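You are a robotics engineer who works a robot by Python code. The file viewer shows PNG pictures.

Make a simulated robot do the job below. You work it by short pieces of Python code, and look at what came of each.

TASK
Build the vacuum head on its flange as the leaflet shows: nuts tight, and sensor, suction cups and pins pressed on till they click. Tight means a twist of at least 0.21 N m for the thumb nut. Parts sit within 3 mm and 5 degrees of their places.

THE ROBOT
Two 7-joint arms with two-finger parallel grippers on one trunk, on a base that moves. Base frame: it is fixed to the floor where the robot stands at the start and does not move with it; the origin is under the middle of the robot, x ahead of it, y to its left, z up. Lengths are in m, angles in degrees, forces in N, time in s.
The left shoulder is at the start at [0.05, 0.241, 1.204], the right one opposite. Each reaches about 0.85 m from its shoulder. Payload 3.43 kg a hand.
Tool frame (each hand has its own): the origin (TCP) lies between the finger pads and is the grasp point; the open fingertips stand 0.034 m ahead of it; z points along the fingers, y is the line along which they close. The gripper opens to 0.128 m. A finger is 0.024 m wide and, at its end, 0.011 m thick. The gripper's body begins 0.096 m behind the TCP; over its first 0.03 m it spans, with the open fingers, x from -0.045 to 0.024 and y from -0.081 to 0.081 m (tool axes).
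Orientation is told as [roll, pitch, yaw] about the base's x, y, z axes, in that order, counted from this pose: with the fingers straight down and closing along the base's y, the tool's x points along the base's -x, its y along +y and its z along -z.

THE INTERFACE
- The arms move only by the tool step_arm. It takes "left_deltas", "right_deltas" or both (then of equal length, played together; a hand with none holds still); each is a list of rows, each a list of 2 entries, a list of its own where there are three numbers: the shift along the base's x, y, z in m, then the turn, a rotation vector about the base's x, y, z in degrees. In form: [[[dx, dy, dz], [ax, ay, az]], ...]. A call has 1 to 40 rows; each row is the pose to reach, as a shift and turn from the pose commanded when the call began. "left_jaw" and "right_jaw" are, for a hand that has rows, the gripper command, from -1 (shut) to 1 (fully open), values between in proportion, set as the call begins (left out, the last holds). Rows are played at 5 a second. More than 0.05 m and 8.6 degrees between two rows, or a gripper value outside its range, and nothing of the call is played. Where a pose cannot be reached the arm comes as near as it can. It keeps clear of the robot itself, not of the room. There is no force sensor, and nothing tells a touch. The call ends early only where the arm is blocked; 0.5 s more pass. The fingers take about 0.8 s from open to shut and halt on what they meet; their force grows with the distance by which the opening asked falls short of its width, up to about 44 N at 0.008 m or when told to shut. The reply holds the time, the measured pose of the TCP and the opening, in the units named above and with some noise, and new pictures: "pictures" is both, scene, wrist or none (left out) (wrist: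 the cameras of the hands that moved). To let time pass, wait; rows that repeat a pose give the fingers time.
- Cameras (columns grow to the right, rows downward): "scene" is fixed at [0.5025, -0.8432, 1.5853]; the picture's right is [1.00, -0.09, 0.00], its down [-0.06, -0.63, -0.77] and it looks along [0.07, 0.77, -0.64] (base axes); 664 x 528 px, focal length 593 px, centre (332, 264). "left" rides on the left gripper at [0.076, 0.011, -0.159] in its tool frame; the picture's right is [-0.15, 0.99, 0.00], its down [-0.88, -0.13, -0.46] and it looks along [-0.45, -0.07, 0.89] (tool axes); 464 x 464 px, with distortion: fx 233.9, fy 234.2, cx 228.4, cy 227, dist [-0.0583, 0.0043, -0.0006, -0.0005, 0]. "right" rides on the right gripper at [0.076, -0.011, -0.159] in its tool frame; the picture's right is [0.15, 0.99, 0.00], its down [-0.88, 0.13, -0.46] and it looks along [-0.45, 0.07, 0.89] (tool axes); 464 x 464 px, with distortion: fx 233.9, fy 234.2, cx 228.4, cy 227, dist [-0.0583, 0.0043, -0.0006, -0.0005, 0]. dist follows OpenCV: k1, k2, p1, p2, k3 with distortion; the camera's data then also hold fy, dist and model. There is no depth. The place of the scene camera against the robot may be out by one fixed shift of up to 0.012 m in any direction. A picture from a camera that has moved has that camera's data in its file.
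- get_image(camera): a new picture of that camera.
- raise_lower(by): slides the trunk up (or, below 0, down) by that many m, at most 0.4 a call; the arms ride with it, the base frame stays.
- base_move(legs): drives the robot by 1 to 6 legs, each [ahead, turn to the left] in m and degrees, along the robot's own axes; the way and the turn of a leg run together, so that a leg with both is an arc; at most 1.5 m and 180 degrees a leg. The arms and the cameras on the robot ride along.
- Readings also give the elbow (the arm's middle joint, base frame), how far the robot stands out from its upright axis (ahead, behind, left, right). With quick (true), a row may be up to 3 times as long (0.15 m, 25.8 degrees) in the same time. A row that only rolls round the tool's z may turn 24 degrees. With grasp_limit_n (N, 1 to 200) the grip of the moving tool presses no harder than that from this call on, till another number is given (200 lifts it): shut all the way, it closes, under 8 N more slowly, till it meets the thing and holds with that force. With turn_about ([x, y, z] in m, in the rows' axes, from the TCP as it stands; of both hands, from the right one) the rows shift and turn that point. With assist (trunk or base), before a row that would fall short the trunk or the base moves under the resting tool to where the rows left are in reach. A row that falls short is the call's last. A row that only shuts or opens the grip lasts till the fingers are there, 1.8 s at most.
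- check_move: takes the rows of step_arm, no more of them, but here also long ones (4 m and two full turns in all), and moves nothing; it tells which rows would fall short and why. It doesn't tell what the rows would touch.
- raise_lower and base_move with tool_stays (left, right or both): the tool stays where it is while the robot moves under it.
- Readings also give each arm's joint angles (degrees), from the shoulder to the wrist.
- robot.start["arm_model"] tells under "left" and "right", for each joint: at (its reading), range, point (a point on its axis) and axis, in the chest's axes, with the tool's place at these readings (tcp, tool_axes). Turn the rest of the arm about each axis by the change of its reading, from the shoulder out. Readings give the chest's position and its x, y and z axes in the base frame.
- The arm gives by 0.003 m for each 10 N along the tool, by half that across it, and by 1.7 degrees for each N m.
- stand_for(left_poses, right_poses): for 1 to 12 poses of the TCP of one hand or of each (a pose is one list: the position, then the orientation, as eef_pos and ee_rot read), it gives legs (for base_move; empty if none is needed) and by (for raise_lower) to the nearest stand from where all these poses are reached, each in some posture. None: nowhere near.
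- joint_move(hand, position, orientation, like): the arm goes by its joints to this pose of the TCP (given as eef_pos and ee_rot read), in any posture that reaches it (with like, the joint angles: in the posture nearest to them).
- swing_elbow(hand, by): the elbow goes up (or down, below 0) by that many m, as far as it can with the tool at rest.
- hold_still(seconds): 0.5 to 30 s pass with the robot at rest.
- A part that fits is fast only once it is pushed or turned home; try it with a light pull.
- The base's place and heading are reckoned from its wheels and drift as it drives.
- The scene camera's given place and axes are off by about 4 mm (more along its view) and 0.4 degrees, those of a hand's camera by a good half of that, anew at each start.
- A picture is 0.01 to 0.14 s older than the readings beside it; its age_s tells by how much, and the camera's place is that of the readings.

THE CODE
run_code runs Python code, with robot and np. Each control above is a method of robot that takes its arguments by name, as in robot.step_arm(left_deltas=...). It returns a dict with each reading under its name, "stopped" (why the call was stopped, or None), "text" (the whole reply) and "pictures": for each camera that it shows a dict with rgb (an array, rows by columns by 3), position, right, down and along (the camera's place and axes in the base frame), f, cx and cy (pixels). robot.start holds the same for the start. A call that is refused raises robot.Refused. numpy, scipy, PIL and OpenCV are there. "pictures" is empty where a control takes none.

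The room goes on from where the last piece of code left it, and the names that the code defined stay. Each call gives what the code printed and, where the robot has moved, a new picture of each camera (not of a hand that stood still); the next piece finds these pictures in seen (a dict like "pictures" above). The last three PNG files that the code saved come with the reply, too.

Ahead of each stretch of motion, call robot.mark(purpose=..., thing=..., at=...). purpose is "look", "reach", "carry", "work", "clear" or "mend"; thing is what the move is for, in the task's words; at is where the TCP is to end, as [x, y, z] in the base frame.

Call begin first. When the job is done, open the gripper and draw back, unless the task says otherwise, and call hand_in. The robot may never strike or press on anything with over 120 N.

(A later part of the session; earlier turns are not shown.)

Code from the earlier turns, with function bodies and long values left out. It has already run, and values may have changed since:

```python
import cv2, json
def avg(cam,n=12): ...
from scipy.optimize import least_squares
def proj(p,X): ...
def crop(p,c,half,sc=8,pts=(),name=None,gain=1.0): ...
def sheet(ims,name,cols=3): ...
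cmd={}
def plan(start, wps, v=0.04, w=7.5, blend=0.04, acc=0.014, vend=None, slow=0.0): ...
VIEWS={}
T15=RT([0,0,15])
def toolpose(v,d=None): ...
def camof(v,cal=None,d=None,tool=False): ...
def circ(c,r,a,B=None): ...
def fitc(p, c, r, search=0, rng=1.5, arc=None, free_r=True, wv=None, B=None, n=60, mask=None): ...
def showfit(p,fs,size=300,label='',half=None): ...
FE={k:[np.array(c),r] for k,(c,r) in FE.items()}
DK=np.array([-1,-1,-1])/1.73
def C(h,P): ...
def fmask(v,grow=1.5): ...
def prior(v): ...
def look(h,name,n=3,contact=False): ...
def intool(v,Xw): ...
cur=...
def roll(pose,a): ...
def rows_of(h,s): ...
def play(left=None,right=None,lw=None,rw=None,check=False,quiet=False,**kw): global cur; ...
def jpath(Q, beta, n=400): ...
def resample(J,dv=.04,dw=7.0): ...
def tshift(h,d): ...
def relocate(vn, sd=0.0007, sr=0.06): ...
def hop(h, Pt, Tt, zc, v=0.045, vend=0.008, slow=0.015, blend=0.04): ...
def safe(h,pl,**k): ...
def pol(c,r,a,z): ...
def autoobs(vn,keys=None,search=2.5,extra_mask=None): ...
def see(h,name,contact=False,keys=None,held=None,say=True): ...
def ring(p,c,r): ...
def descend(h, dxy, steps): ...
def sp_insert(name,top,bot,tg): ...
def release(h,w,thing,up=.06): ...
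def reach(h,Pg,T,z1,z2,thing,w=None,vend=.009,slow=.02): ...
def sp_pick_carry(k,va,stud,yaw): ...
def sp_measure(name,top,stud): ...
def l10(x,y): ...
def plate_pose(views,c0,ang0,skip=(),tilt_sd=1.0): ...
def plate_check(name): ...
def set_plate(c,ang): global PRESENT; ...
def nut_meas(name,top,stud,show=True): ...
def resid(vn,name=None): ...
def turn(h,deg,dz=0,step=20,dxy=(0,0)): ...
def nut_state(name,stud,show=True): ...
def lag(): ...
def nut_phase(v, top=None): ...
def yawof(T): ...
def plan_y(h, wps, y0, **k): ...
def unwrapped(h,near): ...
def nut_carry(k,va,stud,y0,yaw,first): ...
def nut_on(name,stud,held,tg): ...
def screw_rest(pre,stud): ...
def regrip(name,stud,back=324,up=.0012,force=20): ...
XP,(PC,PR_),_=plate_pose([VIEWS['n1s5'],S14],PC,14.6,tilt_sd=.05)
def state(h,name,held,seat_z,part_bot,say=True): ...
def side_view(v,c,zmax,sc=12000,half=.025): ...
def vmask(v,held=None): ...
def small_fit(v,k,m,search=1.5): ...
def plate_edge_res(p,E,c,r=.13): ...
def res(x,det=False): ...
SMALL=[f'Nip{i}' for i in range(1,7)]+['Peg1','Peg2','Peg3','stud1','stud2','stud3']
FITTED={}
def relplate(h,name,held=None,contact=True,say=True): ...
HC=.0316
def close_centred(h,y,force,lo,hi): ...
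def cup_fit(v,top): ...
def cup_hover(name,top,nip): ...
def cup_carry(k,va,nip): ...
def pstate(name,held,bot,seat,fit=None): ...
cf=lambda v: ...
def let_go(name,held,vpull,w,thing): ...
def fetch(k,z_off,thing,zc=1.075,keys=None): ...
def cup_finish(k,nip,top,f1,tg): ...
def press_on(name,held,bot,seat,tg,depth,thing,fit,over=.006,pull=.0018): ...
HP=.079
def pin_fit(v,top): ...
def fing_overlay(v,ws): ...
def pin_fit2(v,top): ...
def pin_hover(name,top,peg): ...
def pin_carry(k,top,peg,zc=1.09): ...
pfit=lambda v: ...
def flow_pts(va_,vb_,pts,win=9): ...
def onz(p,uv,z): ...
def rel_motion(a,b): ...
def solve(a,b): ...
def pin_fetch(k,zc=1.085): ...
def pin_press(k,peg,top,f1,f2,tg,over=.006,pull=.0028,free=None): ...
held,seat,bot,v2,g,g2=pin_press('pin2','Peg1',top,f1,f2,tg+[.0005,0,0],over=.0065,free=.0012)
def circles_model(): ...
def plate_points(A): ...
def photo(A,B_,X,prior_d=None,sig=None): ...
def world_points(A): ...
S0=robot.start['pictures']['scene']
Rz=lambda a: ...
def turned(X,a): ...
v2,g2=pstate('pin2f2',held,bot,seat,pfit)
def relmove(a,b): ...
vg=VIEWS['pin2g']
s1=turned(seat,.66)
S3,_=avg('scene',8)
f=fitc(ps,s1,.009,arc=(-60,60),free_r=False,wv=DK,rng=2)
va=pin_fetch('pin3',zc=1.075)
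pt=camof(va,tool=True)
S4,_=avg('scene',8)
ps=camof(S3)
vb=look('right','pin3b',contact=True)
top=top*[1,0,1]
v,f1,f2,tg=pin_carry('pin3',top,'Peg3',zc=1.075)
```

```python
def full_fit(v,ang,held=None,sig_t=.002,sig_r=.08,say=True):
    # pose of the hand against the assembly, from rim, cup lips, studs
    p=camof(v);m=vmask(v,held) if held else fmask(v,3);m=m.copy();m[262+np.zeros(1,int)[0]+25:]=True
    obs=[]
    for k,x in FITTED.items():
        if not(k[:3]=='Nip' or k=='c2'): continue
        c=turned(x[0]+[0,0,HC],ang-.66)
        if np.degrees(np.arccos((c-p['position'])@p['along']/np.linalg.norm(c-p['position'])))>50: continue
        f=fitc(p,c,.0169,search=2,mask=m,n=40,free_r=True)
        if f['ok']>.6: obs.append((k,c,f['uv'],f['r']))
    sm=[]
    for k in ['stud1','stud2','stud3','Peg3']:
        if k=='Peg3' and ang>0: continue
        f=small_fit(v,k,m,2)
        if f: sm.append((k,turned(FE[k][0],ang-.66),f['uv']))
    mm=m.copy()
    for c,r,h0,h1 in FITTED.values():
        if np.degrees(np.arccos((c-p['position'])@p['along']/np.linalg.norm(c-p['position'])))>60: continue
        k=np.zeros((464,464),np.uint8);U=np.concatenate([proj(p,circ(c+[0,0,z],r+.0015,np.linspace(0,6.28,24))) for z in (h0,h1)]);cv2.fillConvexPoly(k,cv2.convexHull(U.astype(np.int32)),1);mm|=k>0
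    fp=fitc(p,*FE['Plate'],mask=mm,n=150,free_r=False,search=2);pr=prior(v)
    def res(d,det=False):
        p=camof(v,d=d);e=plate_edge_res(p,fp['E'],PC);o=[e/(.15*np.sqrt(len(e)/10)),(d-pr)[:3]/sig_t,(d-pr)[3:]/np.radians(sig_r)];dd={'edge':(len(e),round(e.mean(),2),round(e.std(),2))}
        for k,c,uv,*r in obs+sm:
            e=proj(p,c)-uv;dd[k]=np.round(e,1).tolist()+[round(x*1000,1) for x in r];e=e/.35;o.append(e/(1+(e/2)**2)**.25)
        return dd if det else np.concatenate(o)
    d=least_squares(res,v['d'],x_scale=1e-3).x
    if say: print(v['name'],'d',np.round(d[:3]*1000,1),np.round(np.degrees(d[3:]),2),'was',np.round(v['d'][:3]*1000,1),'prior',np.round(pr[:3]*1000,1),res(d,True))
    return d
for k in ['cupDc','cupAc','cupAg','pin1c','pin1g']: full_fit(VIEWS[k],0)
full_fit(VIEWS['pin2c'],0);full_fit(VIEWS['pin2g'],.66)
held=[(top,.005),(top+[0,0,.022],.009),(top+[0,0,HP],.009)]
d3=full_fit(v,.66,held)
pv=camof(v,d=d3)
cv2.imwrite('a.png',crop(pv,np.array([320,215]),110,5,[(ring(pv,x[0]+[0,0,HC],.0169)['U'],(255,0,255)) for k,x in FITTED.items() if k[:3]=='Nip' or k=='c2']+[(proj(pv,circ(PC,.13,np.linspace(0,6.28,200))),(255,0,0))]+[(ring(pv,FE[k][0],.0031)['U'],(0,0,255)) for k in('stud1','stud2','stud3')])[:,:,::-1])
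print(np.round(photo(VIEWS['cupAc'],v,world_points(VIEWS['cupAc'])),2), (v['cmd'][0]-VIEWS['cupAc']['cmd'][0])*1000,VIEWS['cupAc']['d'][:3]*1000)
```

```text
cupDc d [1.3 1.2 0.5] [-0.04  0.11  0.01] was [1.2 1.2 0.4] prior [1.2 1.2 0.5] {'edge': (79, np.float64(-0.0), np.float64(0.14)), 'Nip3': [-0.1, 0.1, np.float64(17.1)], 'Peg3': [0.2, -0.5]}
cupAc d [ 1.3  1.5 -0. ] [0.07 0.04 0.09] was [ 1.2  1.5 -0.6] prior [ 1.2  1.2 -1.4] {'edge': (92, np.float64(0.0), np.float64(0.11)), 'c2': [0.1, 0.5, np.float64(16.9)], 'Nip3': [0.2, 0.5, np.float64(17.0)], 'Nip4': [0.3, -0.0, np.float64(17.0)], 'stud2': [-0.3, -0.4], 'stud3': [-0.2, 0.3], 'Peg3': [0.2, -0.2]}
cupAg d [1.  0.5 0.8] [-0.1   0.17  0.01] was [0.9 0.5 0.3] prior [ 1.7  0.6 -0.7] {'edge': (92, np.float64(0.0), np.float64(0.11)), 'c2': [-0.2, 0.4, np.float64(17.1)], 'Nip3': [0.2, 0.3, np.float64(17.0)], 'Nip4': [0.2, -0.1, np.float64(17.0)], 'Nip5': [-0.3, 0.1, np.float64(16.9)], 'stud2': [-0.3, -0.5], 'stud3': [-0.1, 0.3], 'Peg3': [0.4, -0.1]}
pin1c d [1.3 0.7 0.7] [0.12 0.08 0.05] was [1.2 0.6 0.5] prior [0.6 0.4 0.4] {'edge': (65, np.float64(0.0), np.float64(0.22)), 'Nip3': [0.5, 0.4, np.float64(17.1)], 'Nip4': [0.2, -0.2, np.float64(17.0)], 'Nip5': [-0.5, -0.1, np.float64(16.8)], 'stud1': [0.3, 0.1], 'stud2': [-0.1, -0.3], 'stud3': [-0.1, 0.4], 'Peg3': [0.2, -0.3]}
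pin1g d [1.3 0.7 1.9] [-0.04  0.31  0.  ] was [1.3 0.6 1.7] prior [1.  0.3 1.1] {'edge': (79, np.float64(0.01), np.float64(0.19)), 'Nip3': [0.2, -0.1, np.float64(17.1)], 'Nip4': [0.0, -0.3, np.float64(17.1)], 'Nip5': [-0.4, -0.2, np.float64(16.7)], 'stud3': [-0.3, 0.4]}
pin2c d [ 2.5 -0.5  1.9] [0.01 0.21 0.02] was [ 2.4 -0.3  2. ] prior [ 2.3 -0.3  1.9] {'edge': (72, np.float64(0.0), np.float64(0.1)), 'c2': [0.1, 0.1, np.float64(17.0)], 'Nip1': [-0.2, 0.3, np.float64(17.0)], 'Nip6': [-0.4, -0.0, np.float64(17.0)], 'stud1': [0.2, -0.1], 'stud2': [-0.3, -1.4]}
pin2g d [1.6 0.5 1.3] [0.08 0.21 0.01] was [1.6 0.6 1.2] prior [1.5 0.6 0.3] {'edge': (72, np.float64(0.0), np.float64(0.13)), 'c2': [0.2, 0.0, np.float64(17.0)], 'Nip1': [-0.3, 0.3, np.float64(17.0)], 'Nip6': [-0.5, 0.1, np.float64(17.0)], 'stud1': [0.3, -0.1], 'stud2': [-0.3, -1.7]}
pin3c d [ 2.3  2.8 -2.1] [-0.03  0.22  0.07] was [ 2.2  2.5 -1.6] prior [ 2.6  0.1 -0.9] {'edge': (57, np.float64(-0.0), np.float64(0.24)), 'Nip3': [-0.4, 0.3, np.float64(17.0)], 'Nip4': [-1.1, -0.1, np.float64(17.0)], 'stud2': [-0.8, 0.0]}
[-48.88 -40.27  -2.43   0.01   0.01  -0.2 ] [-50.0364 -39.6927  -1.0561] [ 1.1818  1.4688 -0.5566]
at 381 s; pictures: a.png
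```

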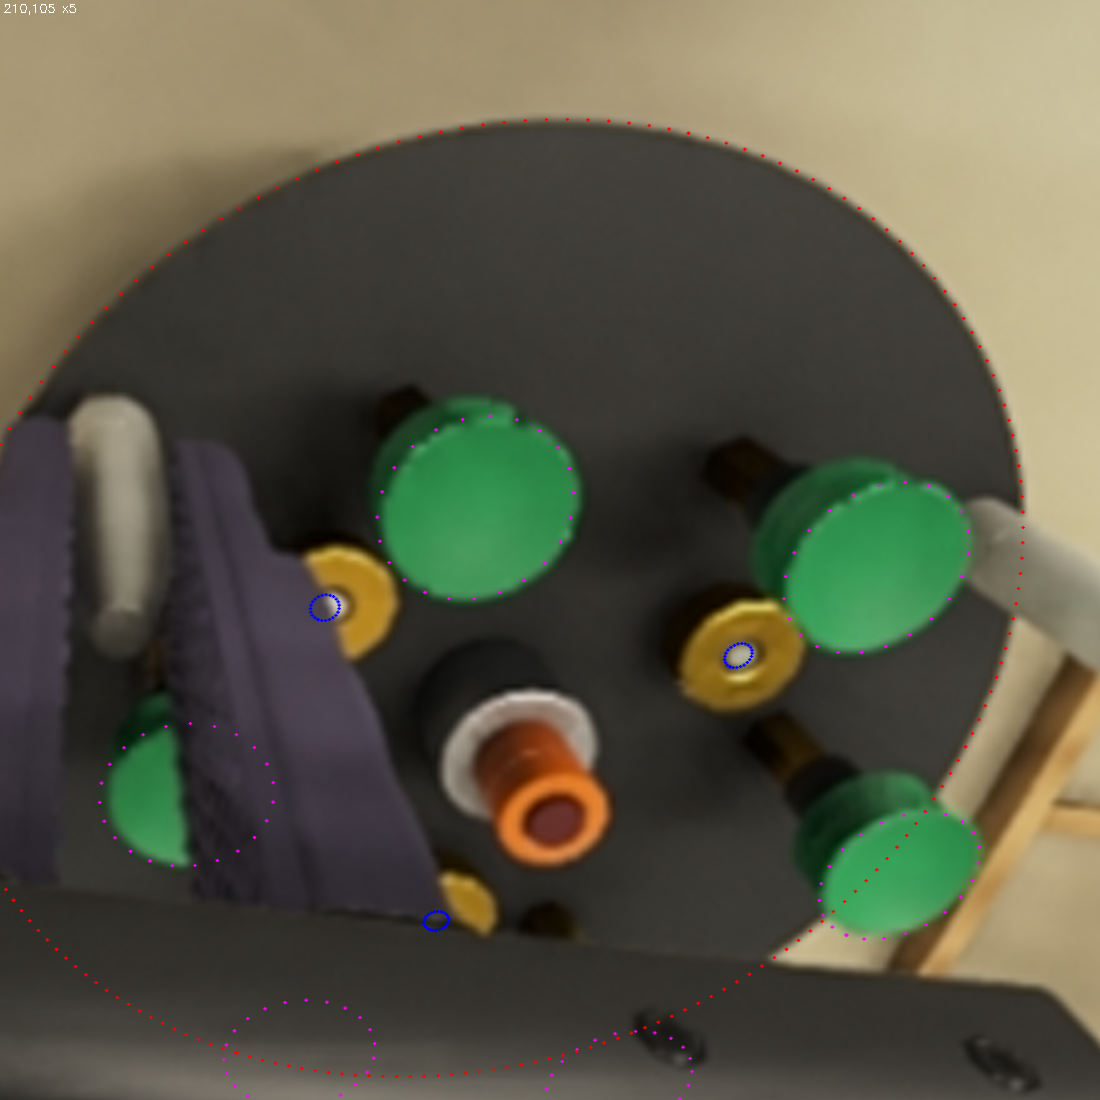

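```python
def photo2(A,B_,X,x0,maskB):
    global _x0
    U=proj(camof(A,d=A['d']+np.r_[x0[:3]*1e-3,np.radians(x0[3:])]),X);ok=(U.min(1)>4)&(U.max(1)<459);X=X[ok];U=U[ok];X=X[~maskB[U[:,1].round().astype(int),U[:,0].round().astype(int)]]
    Bq=dict(B_);Bq['d']=np.r_[A['cmd'][0]+A['d'][:3]+x0[:3]*1e-3-B_['cmd'][0],A['d'][3:]+np.radians(x0[3:])]
    return photo(A,Bq,X),len(X)
mB=vmask(v,held).copy();mB|=fmask(v,4);mB[285:]=True
outs=[]
for a in ['cupAc','cupAg','cupAf','cupDc']:
    A=VIEWS[a];pa=camof(A);f=small_fit(A,'Peg3',fmask(A,2),2)
    if not f: continue
    Xpeg=onz(pa,f['uv'],.9631)
    Pw=v['cmd'][0]+[.0024,.001,-.0017];Pp=turned(Pw,-.66)
    x0=np.r_[(Pp-toolpose(A)[0])*1000,np.degrees(v['d'][3:]-A['d'][3:])+[0,0,-.66]]
    x,n=photo2(A,v,plate_points(A),x0,mB)
    P,T=toolpose(A,A['d']+np.r_[x[:3]*1e-3,np.radians(x[3:])]);t=(Xpeg-P)@T;outs.append(t)
    print(a,n,np.round(x-x0,2),'peg in tool',np.round(t*1000,1))
v['d']=np.r_[.0024,.001,-.0017,v['d'][3:]];print('bench-based',np.round(intool(v,FE['Peg3'][0])*1000,1),'foot',f2['c'])
```

```text
cupAc 162 [ 1.34  1.03 -0.67  0.12  0.36  0.52] peg in tool [ 2.  -1.5 68.7]
cupAg 168 [ 0.81  0.9  -0.72  0.21  0.27  0.27] peg in tool [ 1.6 -1.6 68.7]
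cupAf 165 [ 0.83  0.87 -0.63  0.24  0.23  0.31] peg in tool [ 1.4 -1.7 68.7]
cupDc 105 [ 0.79  1.32  0.95 -0.18  0.08  0.37] peg in tool [ 1.3 -1.4 70.3]
bench-based [ 0.9 -0.4 69.4] foot [-0.0002 -0.0002  0.0634]
at 381 s; pictures: none, as the robot has not moved
```

```python
tg=np.array([.00125,-.00115,.0692]);bot=np.array([-.0002,0,top[2]+HP]);seat=FE['Peg3'][0]-[0,0,.0135];SMALL.remove('Peg3')
hov,free,over=-.0017,-.0005,.005;zh=cmd['right'][0][2]
tot=tg[2]+.0135-bot[2]-(hov-free);n=int(np.ceil((tot-.002)/.0035));st=[.002]+[(tot-.002)/n]*n+[over/3]*3
robot.mark(purpose="work",thing="pin (press on till it clicks)",at=list(cmd['right'][0]-[0,0,tot]))
play(right=descend('right',tg[:2]-bot[:2],st));cur['contact']=1;assert not cur['stopped']
ve,g=pstate('pin3e',held,bot,seat,pfit)
xp,xw=relmove('pin3c','pin3e')
give=zh+hov+xw[2]*1e-3-cmd['right'][0][2]-free;print('pressed with about %.0f N'%(give/.0003))
assert -21.5<xp[2]<-16.8 and give>.003
up=zh+hov+xp[2]*1e-3-free+.0021-cmd['right'][0][2];print('up',up);assert .004<up<.011
robot.mark(purpose="work",thing="pin (light pull to check the click)",at=list(cmd['right'][0]+[0,0,up]))
play(right=descend('right',[0,0],[-up*.38,-up*.38,-up*.24]));cur['contact']=1
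v2,g2=pstate('pin3f',held,bot,seat,pfit)
relmove('pin3e','pin3f');relmove('pin3c','pin3f');
```

```text
t=383.1 right n=10 cmd [ 0.5623 -0.067   1.0086] [ 0.  0. 15.] err [ 3.16  0.52  4.25  0.24 -0.14  0.  ] fk [2.3 0.9 5.8] w 0.0164 q [94.8, 34.3, -86.7, 113.8, 95.9, -93.6, 70.7] chest 1.2043
  pin3e: bottom 0.2 mm above seat, off [0.4 1.9] d [2.6 3.4 4.5] w 0.0164 [-0.2  0.2 -0.3 -0.1]
pin3c pin3e cmd [ -1.1  -1.5 -25.5] hand vs plate [ -0.82  -0.57 -19.34   0.04  -0.35   0.05] vs world [  4.72  -2.4  -15.22   0.75   1.46  -0.29] plate turn [ 0.72  1.81 -0.34]
pressed with about 30 N
up 0.007082325256901889
t=383.9 right n=3 cmd [ 0.5623 -0.067   1.0157] [ 0.  0. 15.] err [ 3.16  0.52 -2.83  0.39  0.1  -0.  ] fk [ 1.9  0.1 -2. ] w 0.0164 q [94.8, 34.4, -86.6, 113.9, 96.1, -93.7, 70.8] chest 1.2035
  pin3f: bottom -0.5 mm above seat, off [-0.  2.] d [ 2.4  3.5 -3.3] w 0.0164 [-0.1  0.  -0.4  0. ]
pin3e pin3f cmd [0.  0.  7.1] hand vs plate [ 0.21 -0.33 -0.41  0.24  0.22  0.11] vs world [-0.4  -0.04  0.18  0.15  0.13  0.01] plate turn [-0.1 -0.1 -0.1]
pin3c pin3f cmd [ -1.1  -1.5 -18.4] hand vs plate [ -0.57  -0.96 -19.56   0.26  -0.18   0.2 ] vs world [  4.09  -2.14 -15.12   0.82   1.55  -0.24] plate turn [ 0.57  1.73 -0.45]
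at 384 s; pictures: scene, right
```

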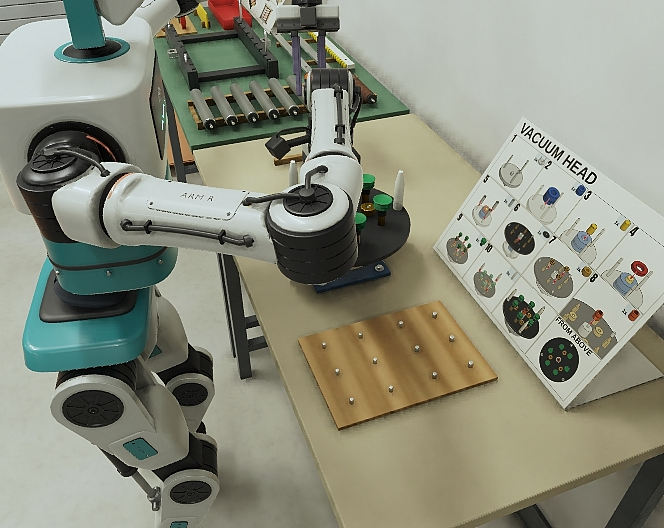

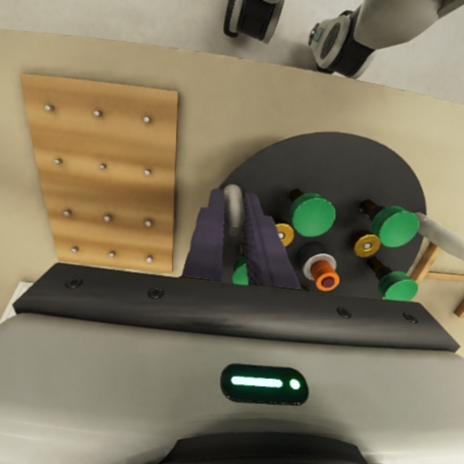

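```python
up=let_go('pin3g',held,v2,.056,'pin');FITTED['Peg3']=(seat,.009,0,HP)
relmove('pin3f','pin3g')
for k in ['pin3c','pin3e','pin3f','pin3g']:
    v_=VIEWS[k];print(k,'cmd',np.round(v_['cmd'][0],4),'rd',np.round(v_['rd'][0],4),'fk',np.round(v_['fk'][0],4),v_['w'])
vg=VIEWS['pin3g'];d=full_fit(vg,.66);vg['d']=d;t=intool(vg,seat+[0,0,HP]);fs=pin_fit(vg,t);print(t,[f['c'] for f in fs])
```

```text
hand sprang up by 3.9 mm
pin3f pin3g cmd [0. 0. 0.] hand vs plate [-0.69 -0.59  2.54 -0.36 -0.    0.04] vs world [-1.44 -0.49  1.32 -0.45 -0.34 -0.01] plate turn [-0.09 -0.33 -0.05]
pin3c cmd [ 0.5634 -0.0655  1.0342] rd [ 0.5667 -0.0654  1.0331] fk [ 0.5654 -0.0637  1.033 ] 0.0164
pin3e cmd [ 0.5623 -0.067   1.0086] rd [ 0.5655 -0.0665  1.0129] fk [ 0.5646 -0.0662  1.0145] 0.0164
pin3f cmd [ 0.5623 -0.067   1.0157] rd [ 0.5655 -0.0665  1.0129] fk [ 0.5643 -0.0669  1.0137] 0.0164
pin3g cmd [ 0.5623 -0.067   1.0157] rd [ 0.5646 -0.067   1.0162] fk [ 0.5631 -0.0671  1.0163] 0.0567
pin3g d [1.4 0.9 0.6] [-0.04  0.01  0.02] was [1.4 0.9 0.6] prior [ 1.3 -0.1  0.7] {'edge': (54, np.float64(0.0), np.float64(0.13)), 'Nip3': [-0.0, 0.2, np.float64(17.0)], 'Nip5': [-0.4, 0.0, np.float64(17.1)], 'stud2': [-0.2, -0.3]}
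[-0.0013  0.0006 -0.0122] [array([-0.0013,  0.0003, -0.0122]), array([-0.0017,  0.0008,  0.0668])]
at 385 s; pictures: scene, right
```

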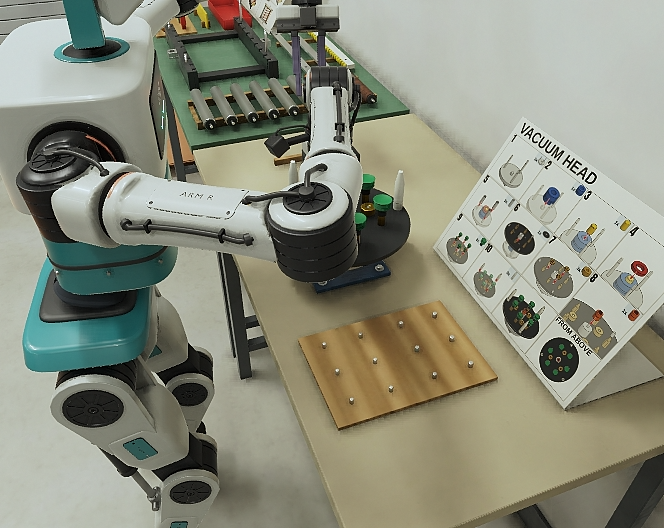

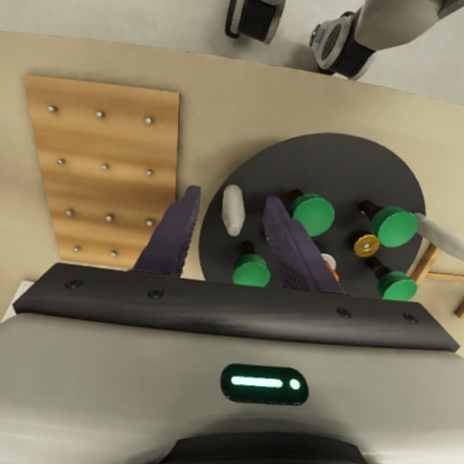

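```python
P0,T0=cmd['right'];Pe=np.array([.655,-.385,1.01])
robot.mark(purpose="clear",thing="vacuum head",at=list(Pe))
pl=plan(cmd['right'],[(np.r_[P0[:2],1.105],T0),(np.r_[P0[:2]+(Pe[:2]-P0[:2])*.4,1.095],T15),(Pe,T15)],v=.045,blend=.03)
print(np.round([r[0] for r in pl],3))
safe('right',pl)
S5,_=avg('scene',8);S5['hand']='scene';ps=camof(S5)
ov=[]
for k,x in FITTED.items():
    if k[:3]=='Peg': ov+=[(ring(ps,x[0]+[0,0,HP],.004)['U'][::3],(255,0,255))]
    elif k!='sensor': ov+=[(ring(ps,x[0]+[0,0,HC],.0169)['U'],(255,0,255))]
ov+=[(ring(ps,PC,.13)['U'],(255,0,0))]
cv2.imwrite('a.png',crop(S5,np.array([341,222]),80,7,ov)[:,:,::-1])
f=lambda x,y0,y1,x0,x1,s:cv2.resize(np.clip(x,0,255).astype(np.uint8)[y0:y1,x0:x1,::-1],None,fx=s,fy=s,interpolation=cv2.INTER_CUBIC)
cv2.imwrite('b.png',np.hstack([f(S5['rgb'],140,300,260,420,5),f(S5['rgb'],240,400,475,635,5)]))
cv2.imwrite('c.png',np.hstack([f(S0['rgb'],0,528,0,664,1.3),f(S5['rgb'],0,528,0,664,1.3)]))
```

```text
[[ 0.562 -0.067  1.023]
 [ 0.562 -0.067  1.044]
 [ 0.562 -0.067  1.079]
 [ 0.568 -0.086  1.102]
 [ 0.58  -0.127  1.1  ]
 [ 0.592 -0.17   1.097]
 [ 0.604 -0.211  1.087]
 [ 0.616 -0.251  1.07 ]
 [ 0.627 -0.29   1.052]
 [ 0.639 -0.329  1.035]
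 [ 0.648 -0.36   1.021]
 [ 0.653 -0.379  1.013]
 [ 0.655 -0.385  1.01 ]]
t=387.8 right n=13 cmd [ 0.655 -0.385  1.01 ] [ 0.  0. 15.] err [ 1.3  0.3 -1.   0.   0.   0.1] fk [ 0.2 -0.7 -2.2] w 0.0567 q [88.9, 72.1, -81.9, 94.8, 90.2, -97.1, 13.5] chest 1.2062
at 388 s; pictures: scene, right, a.png, b.png, c.png
```

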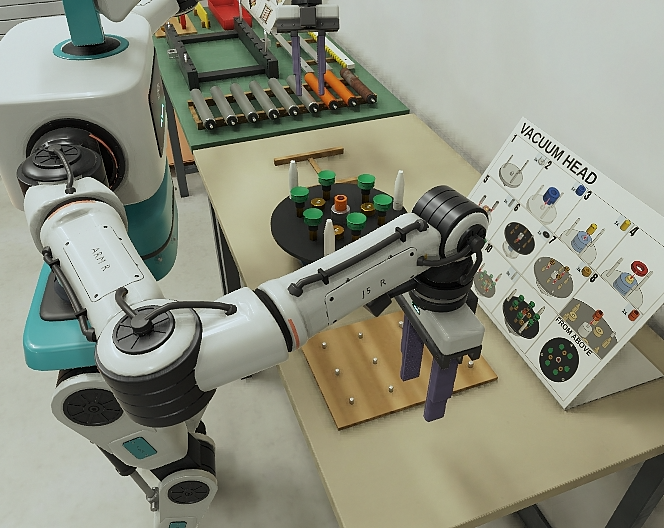

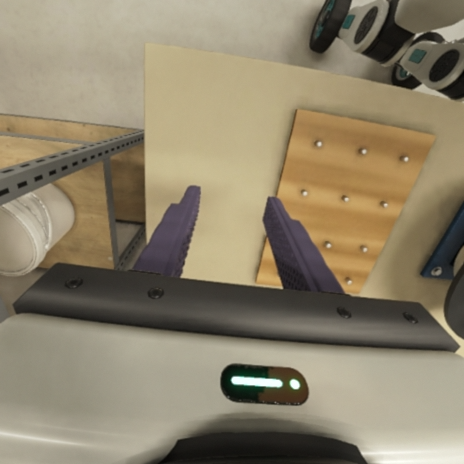

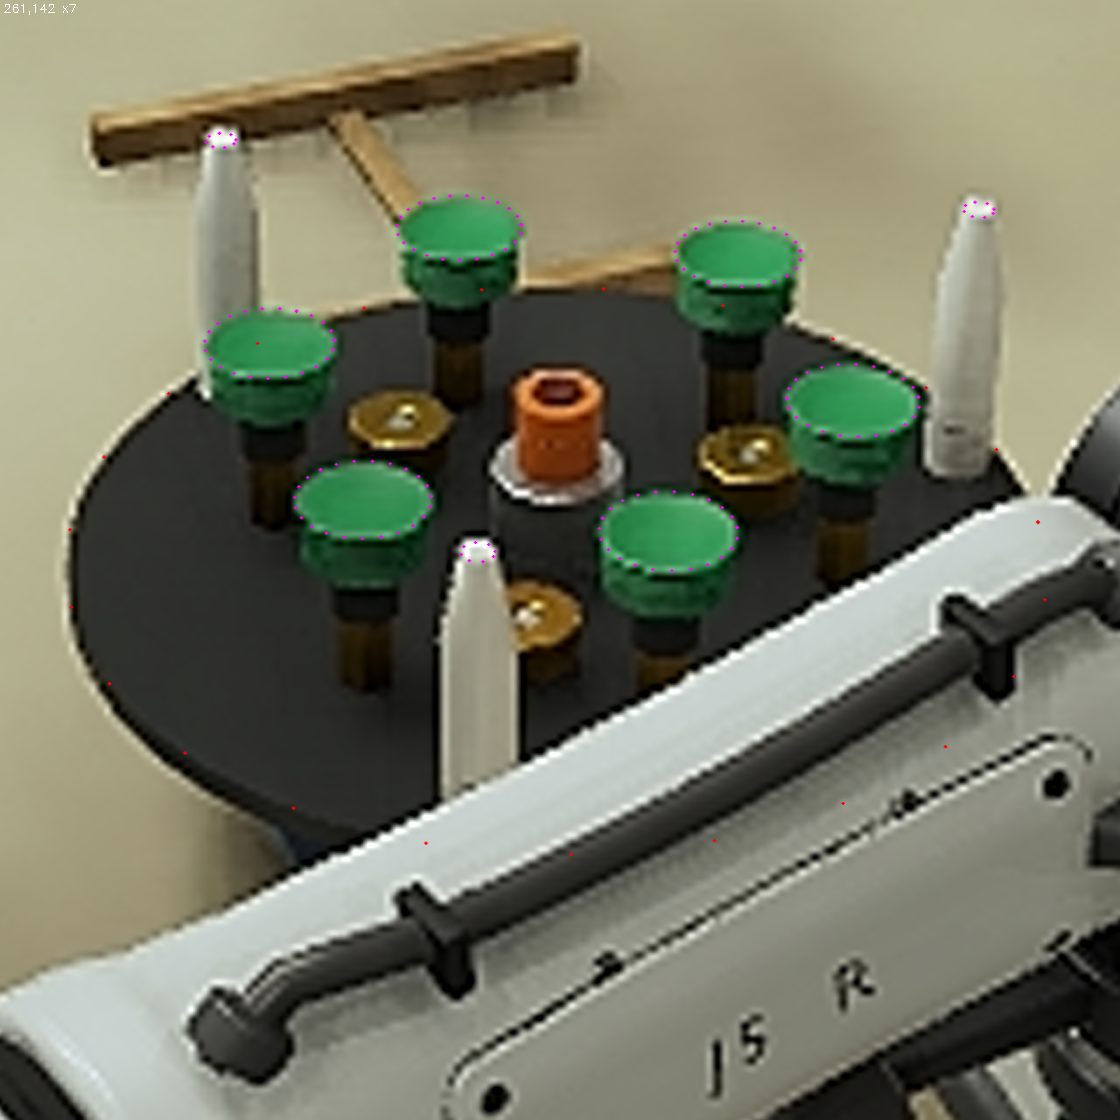

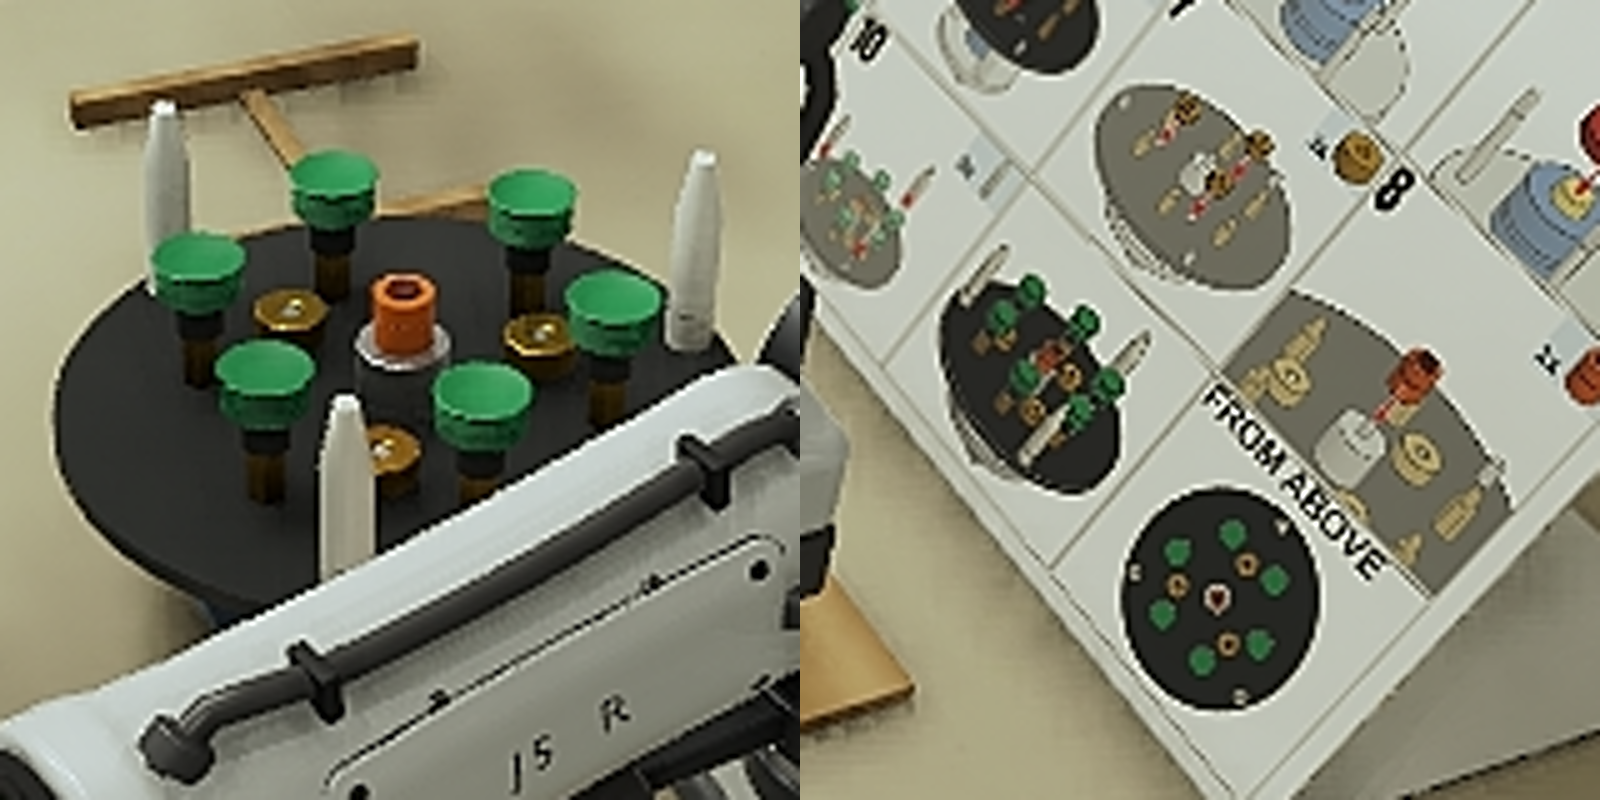

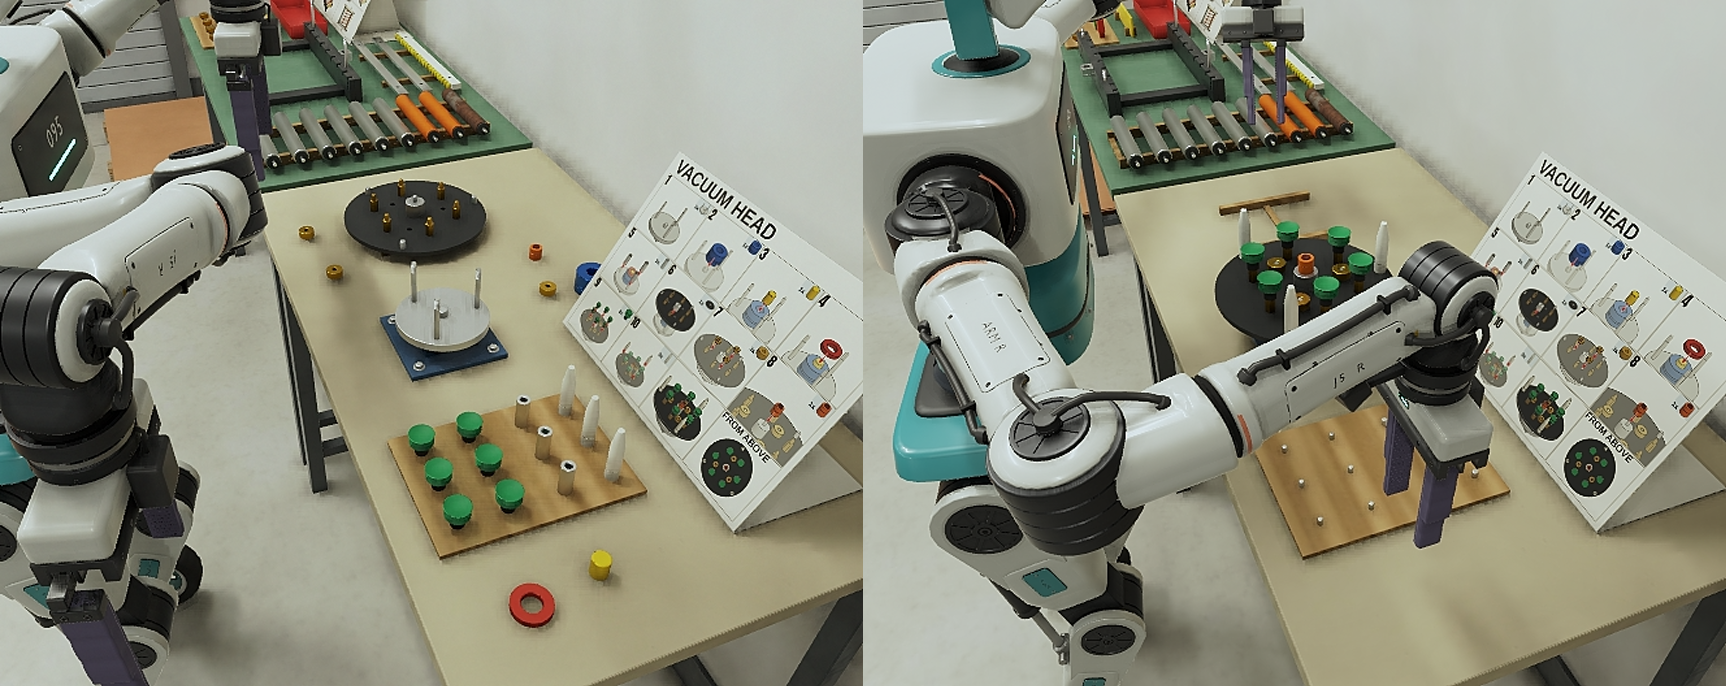

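Request:
hand_in()

```text
Handed in.
```

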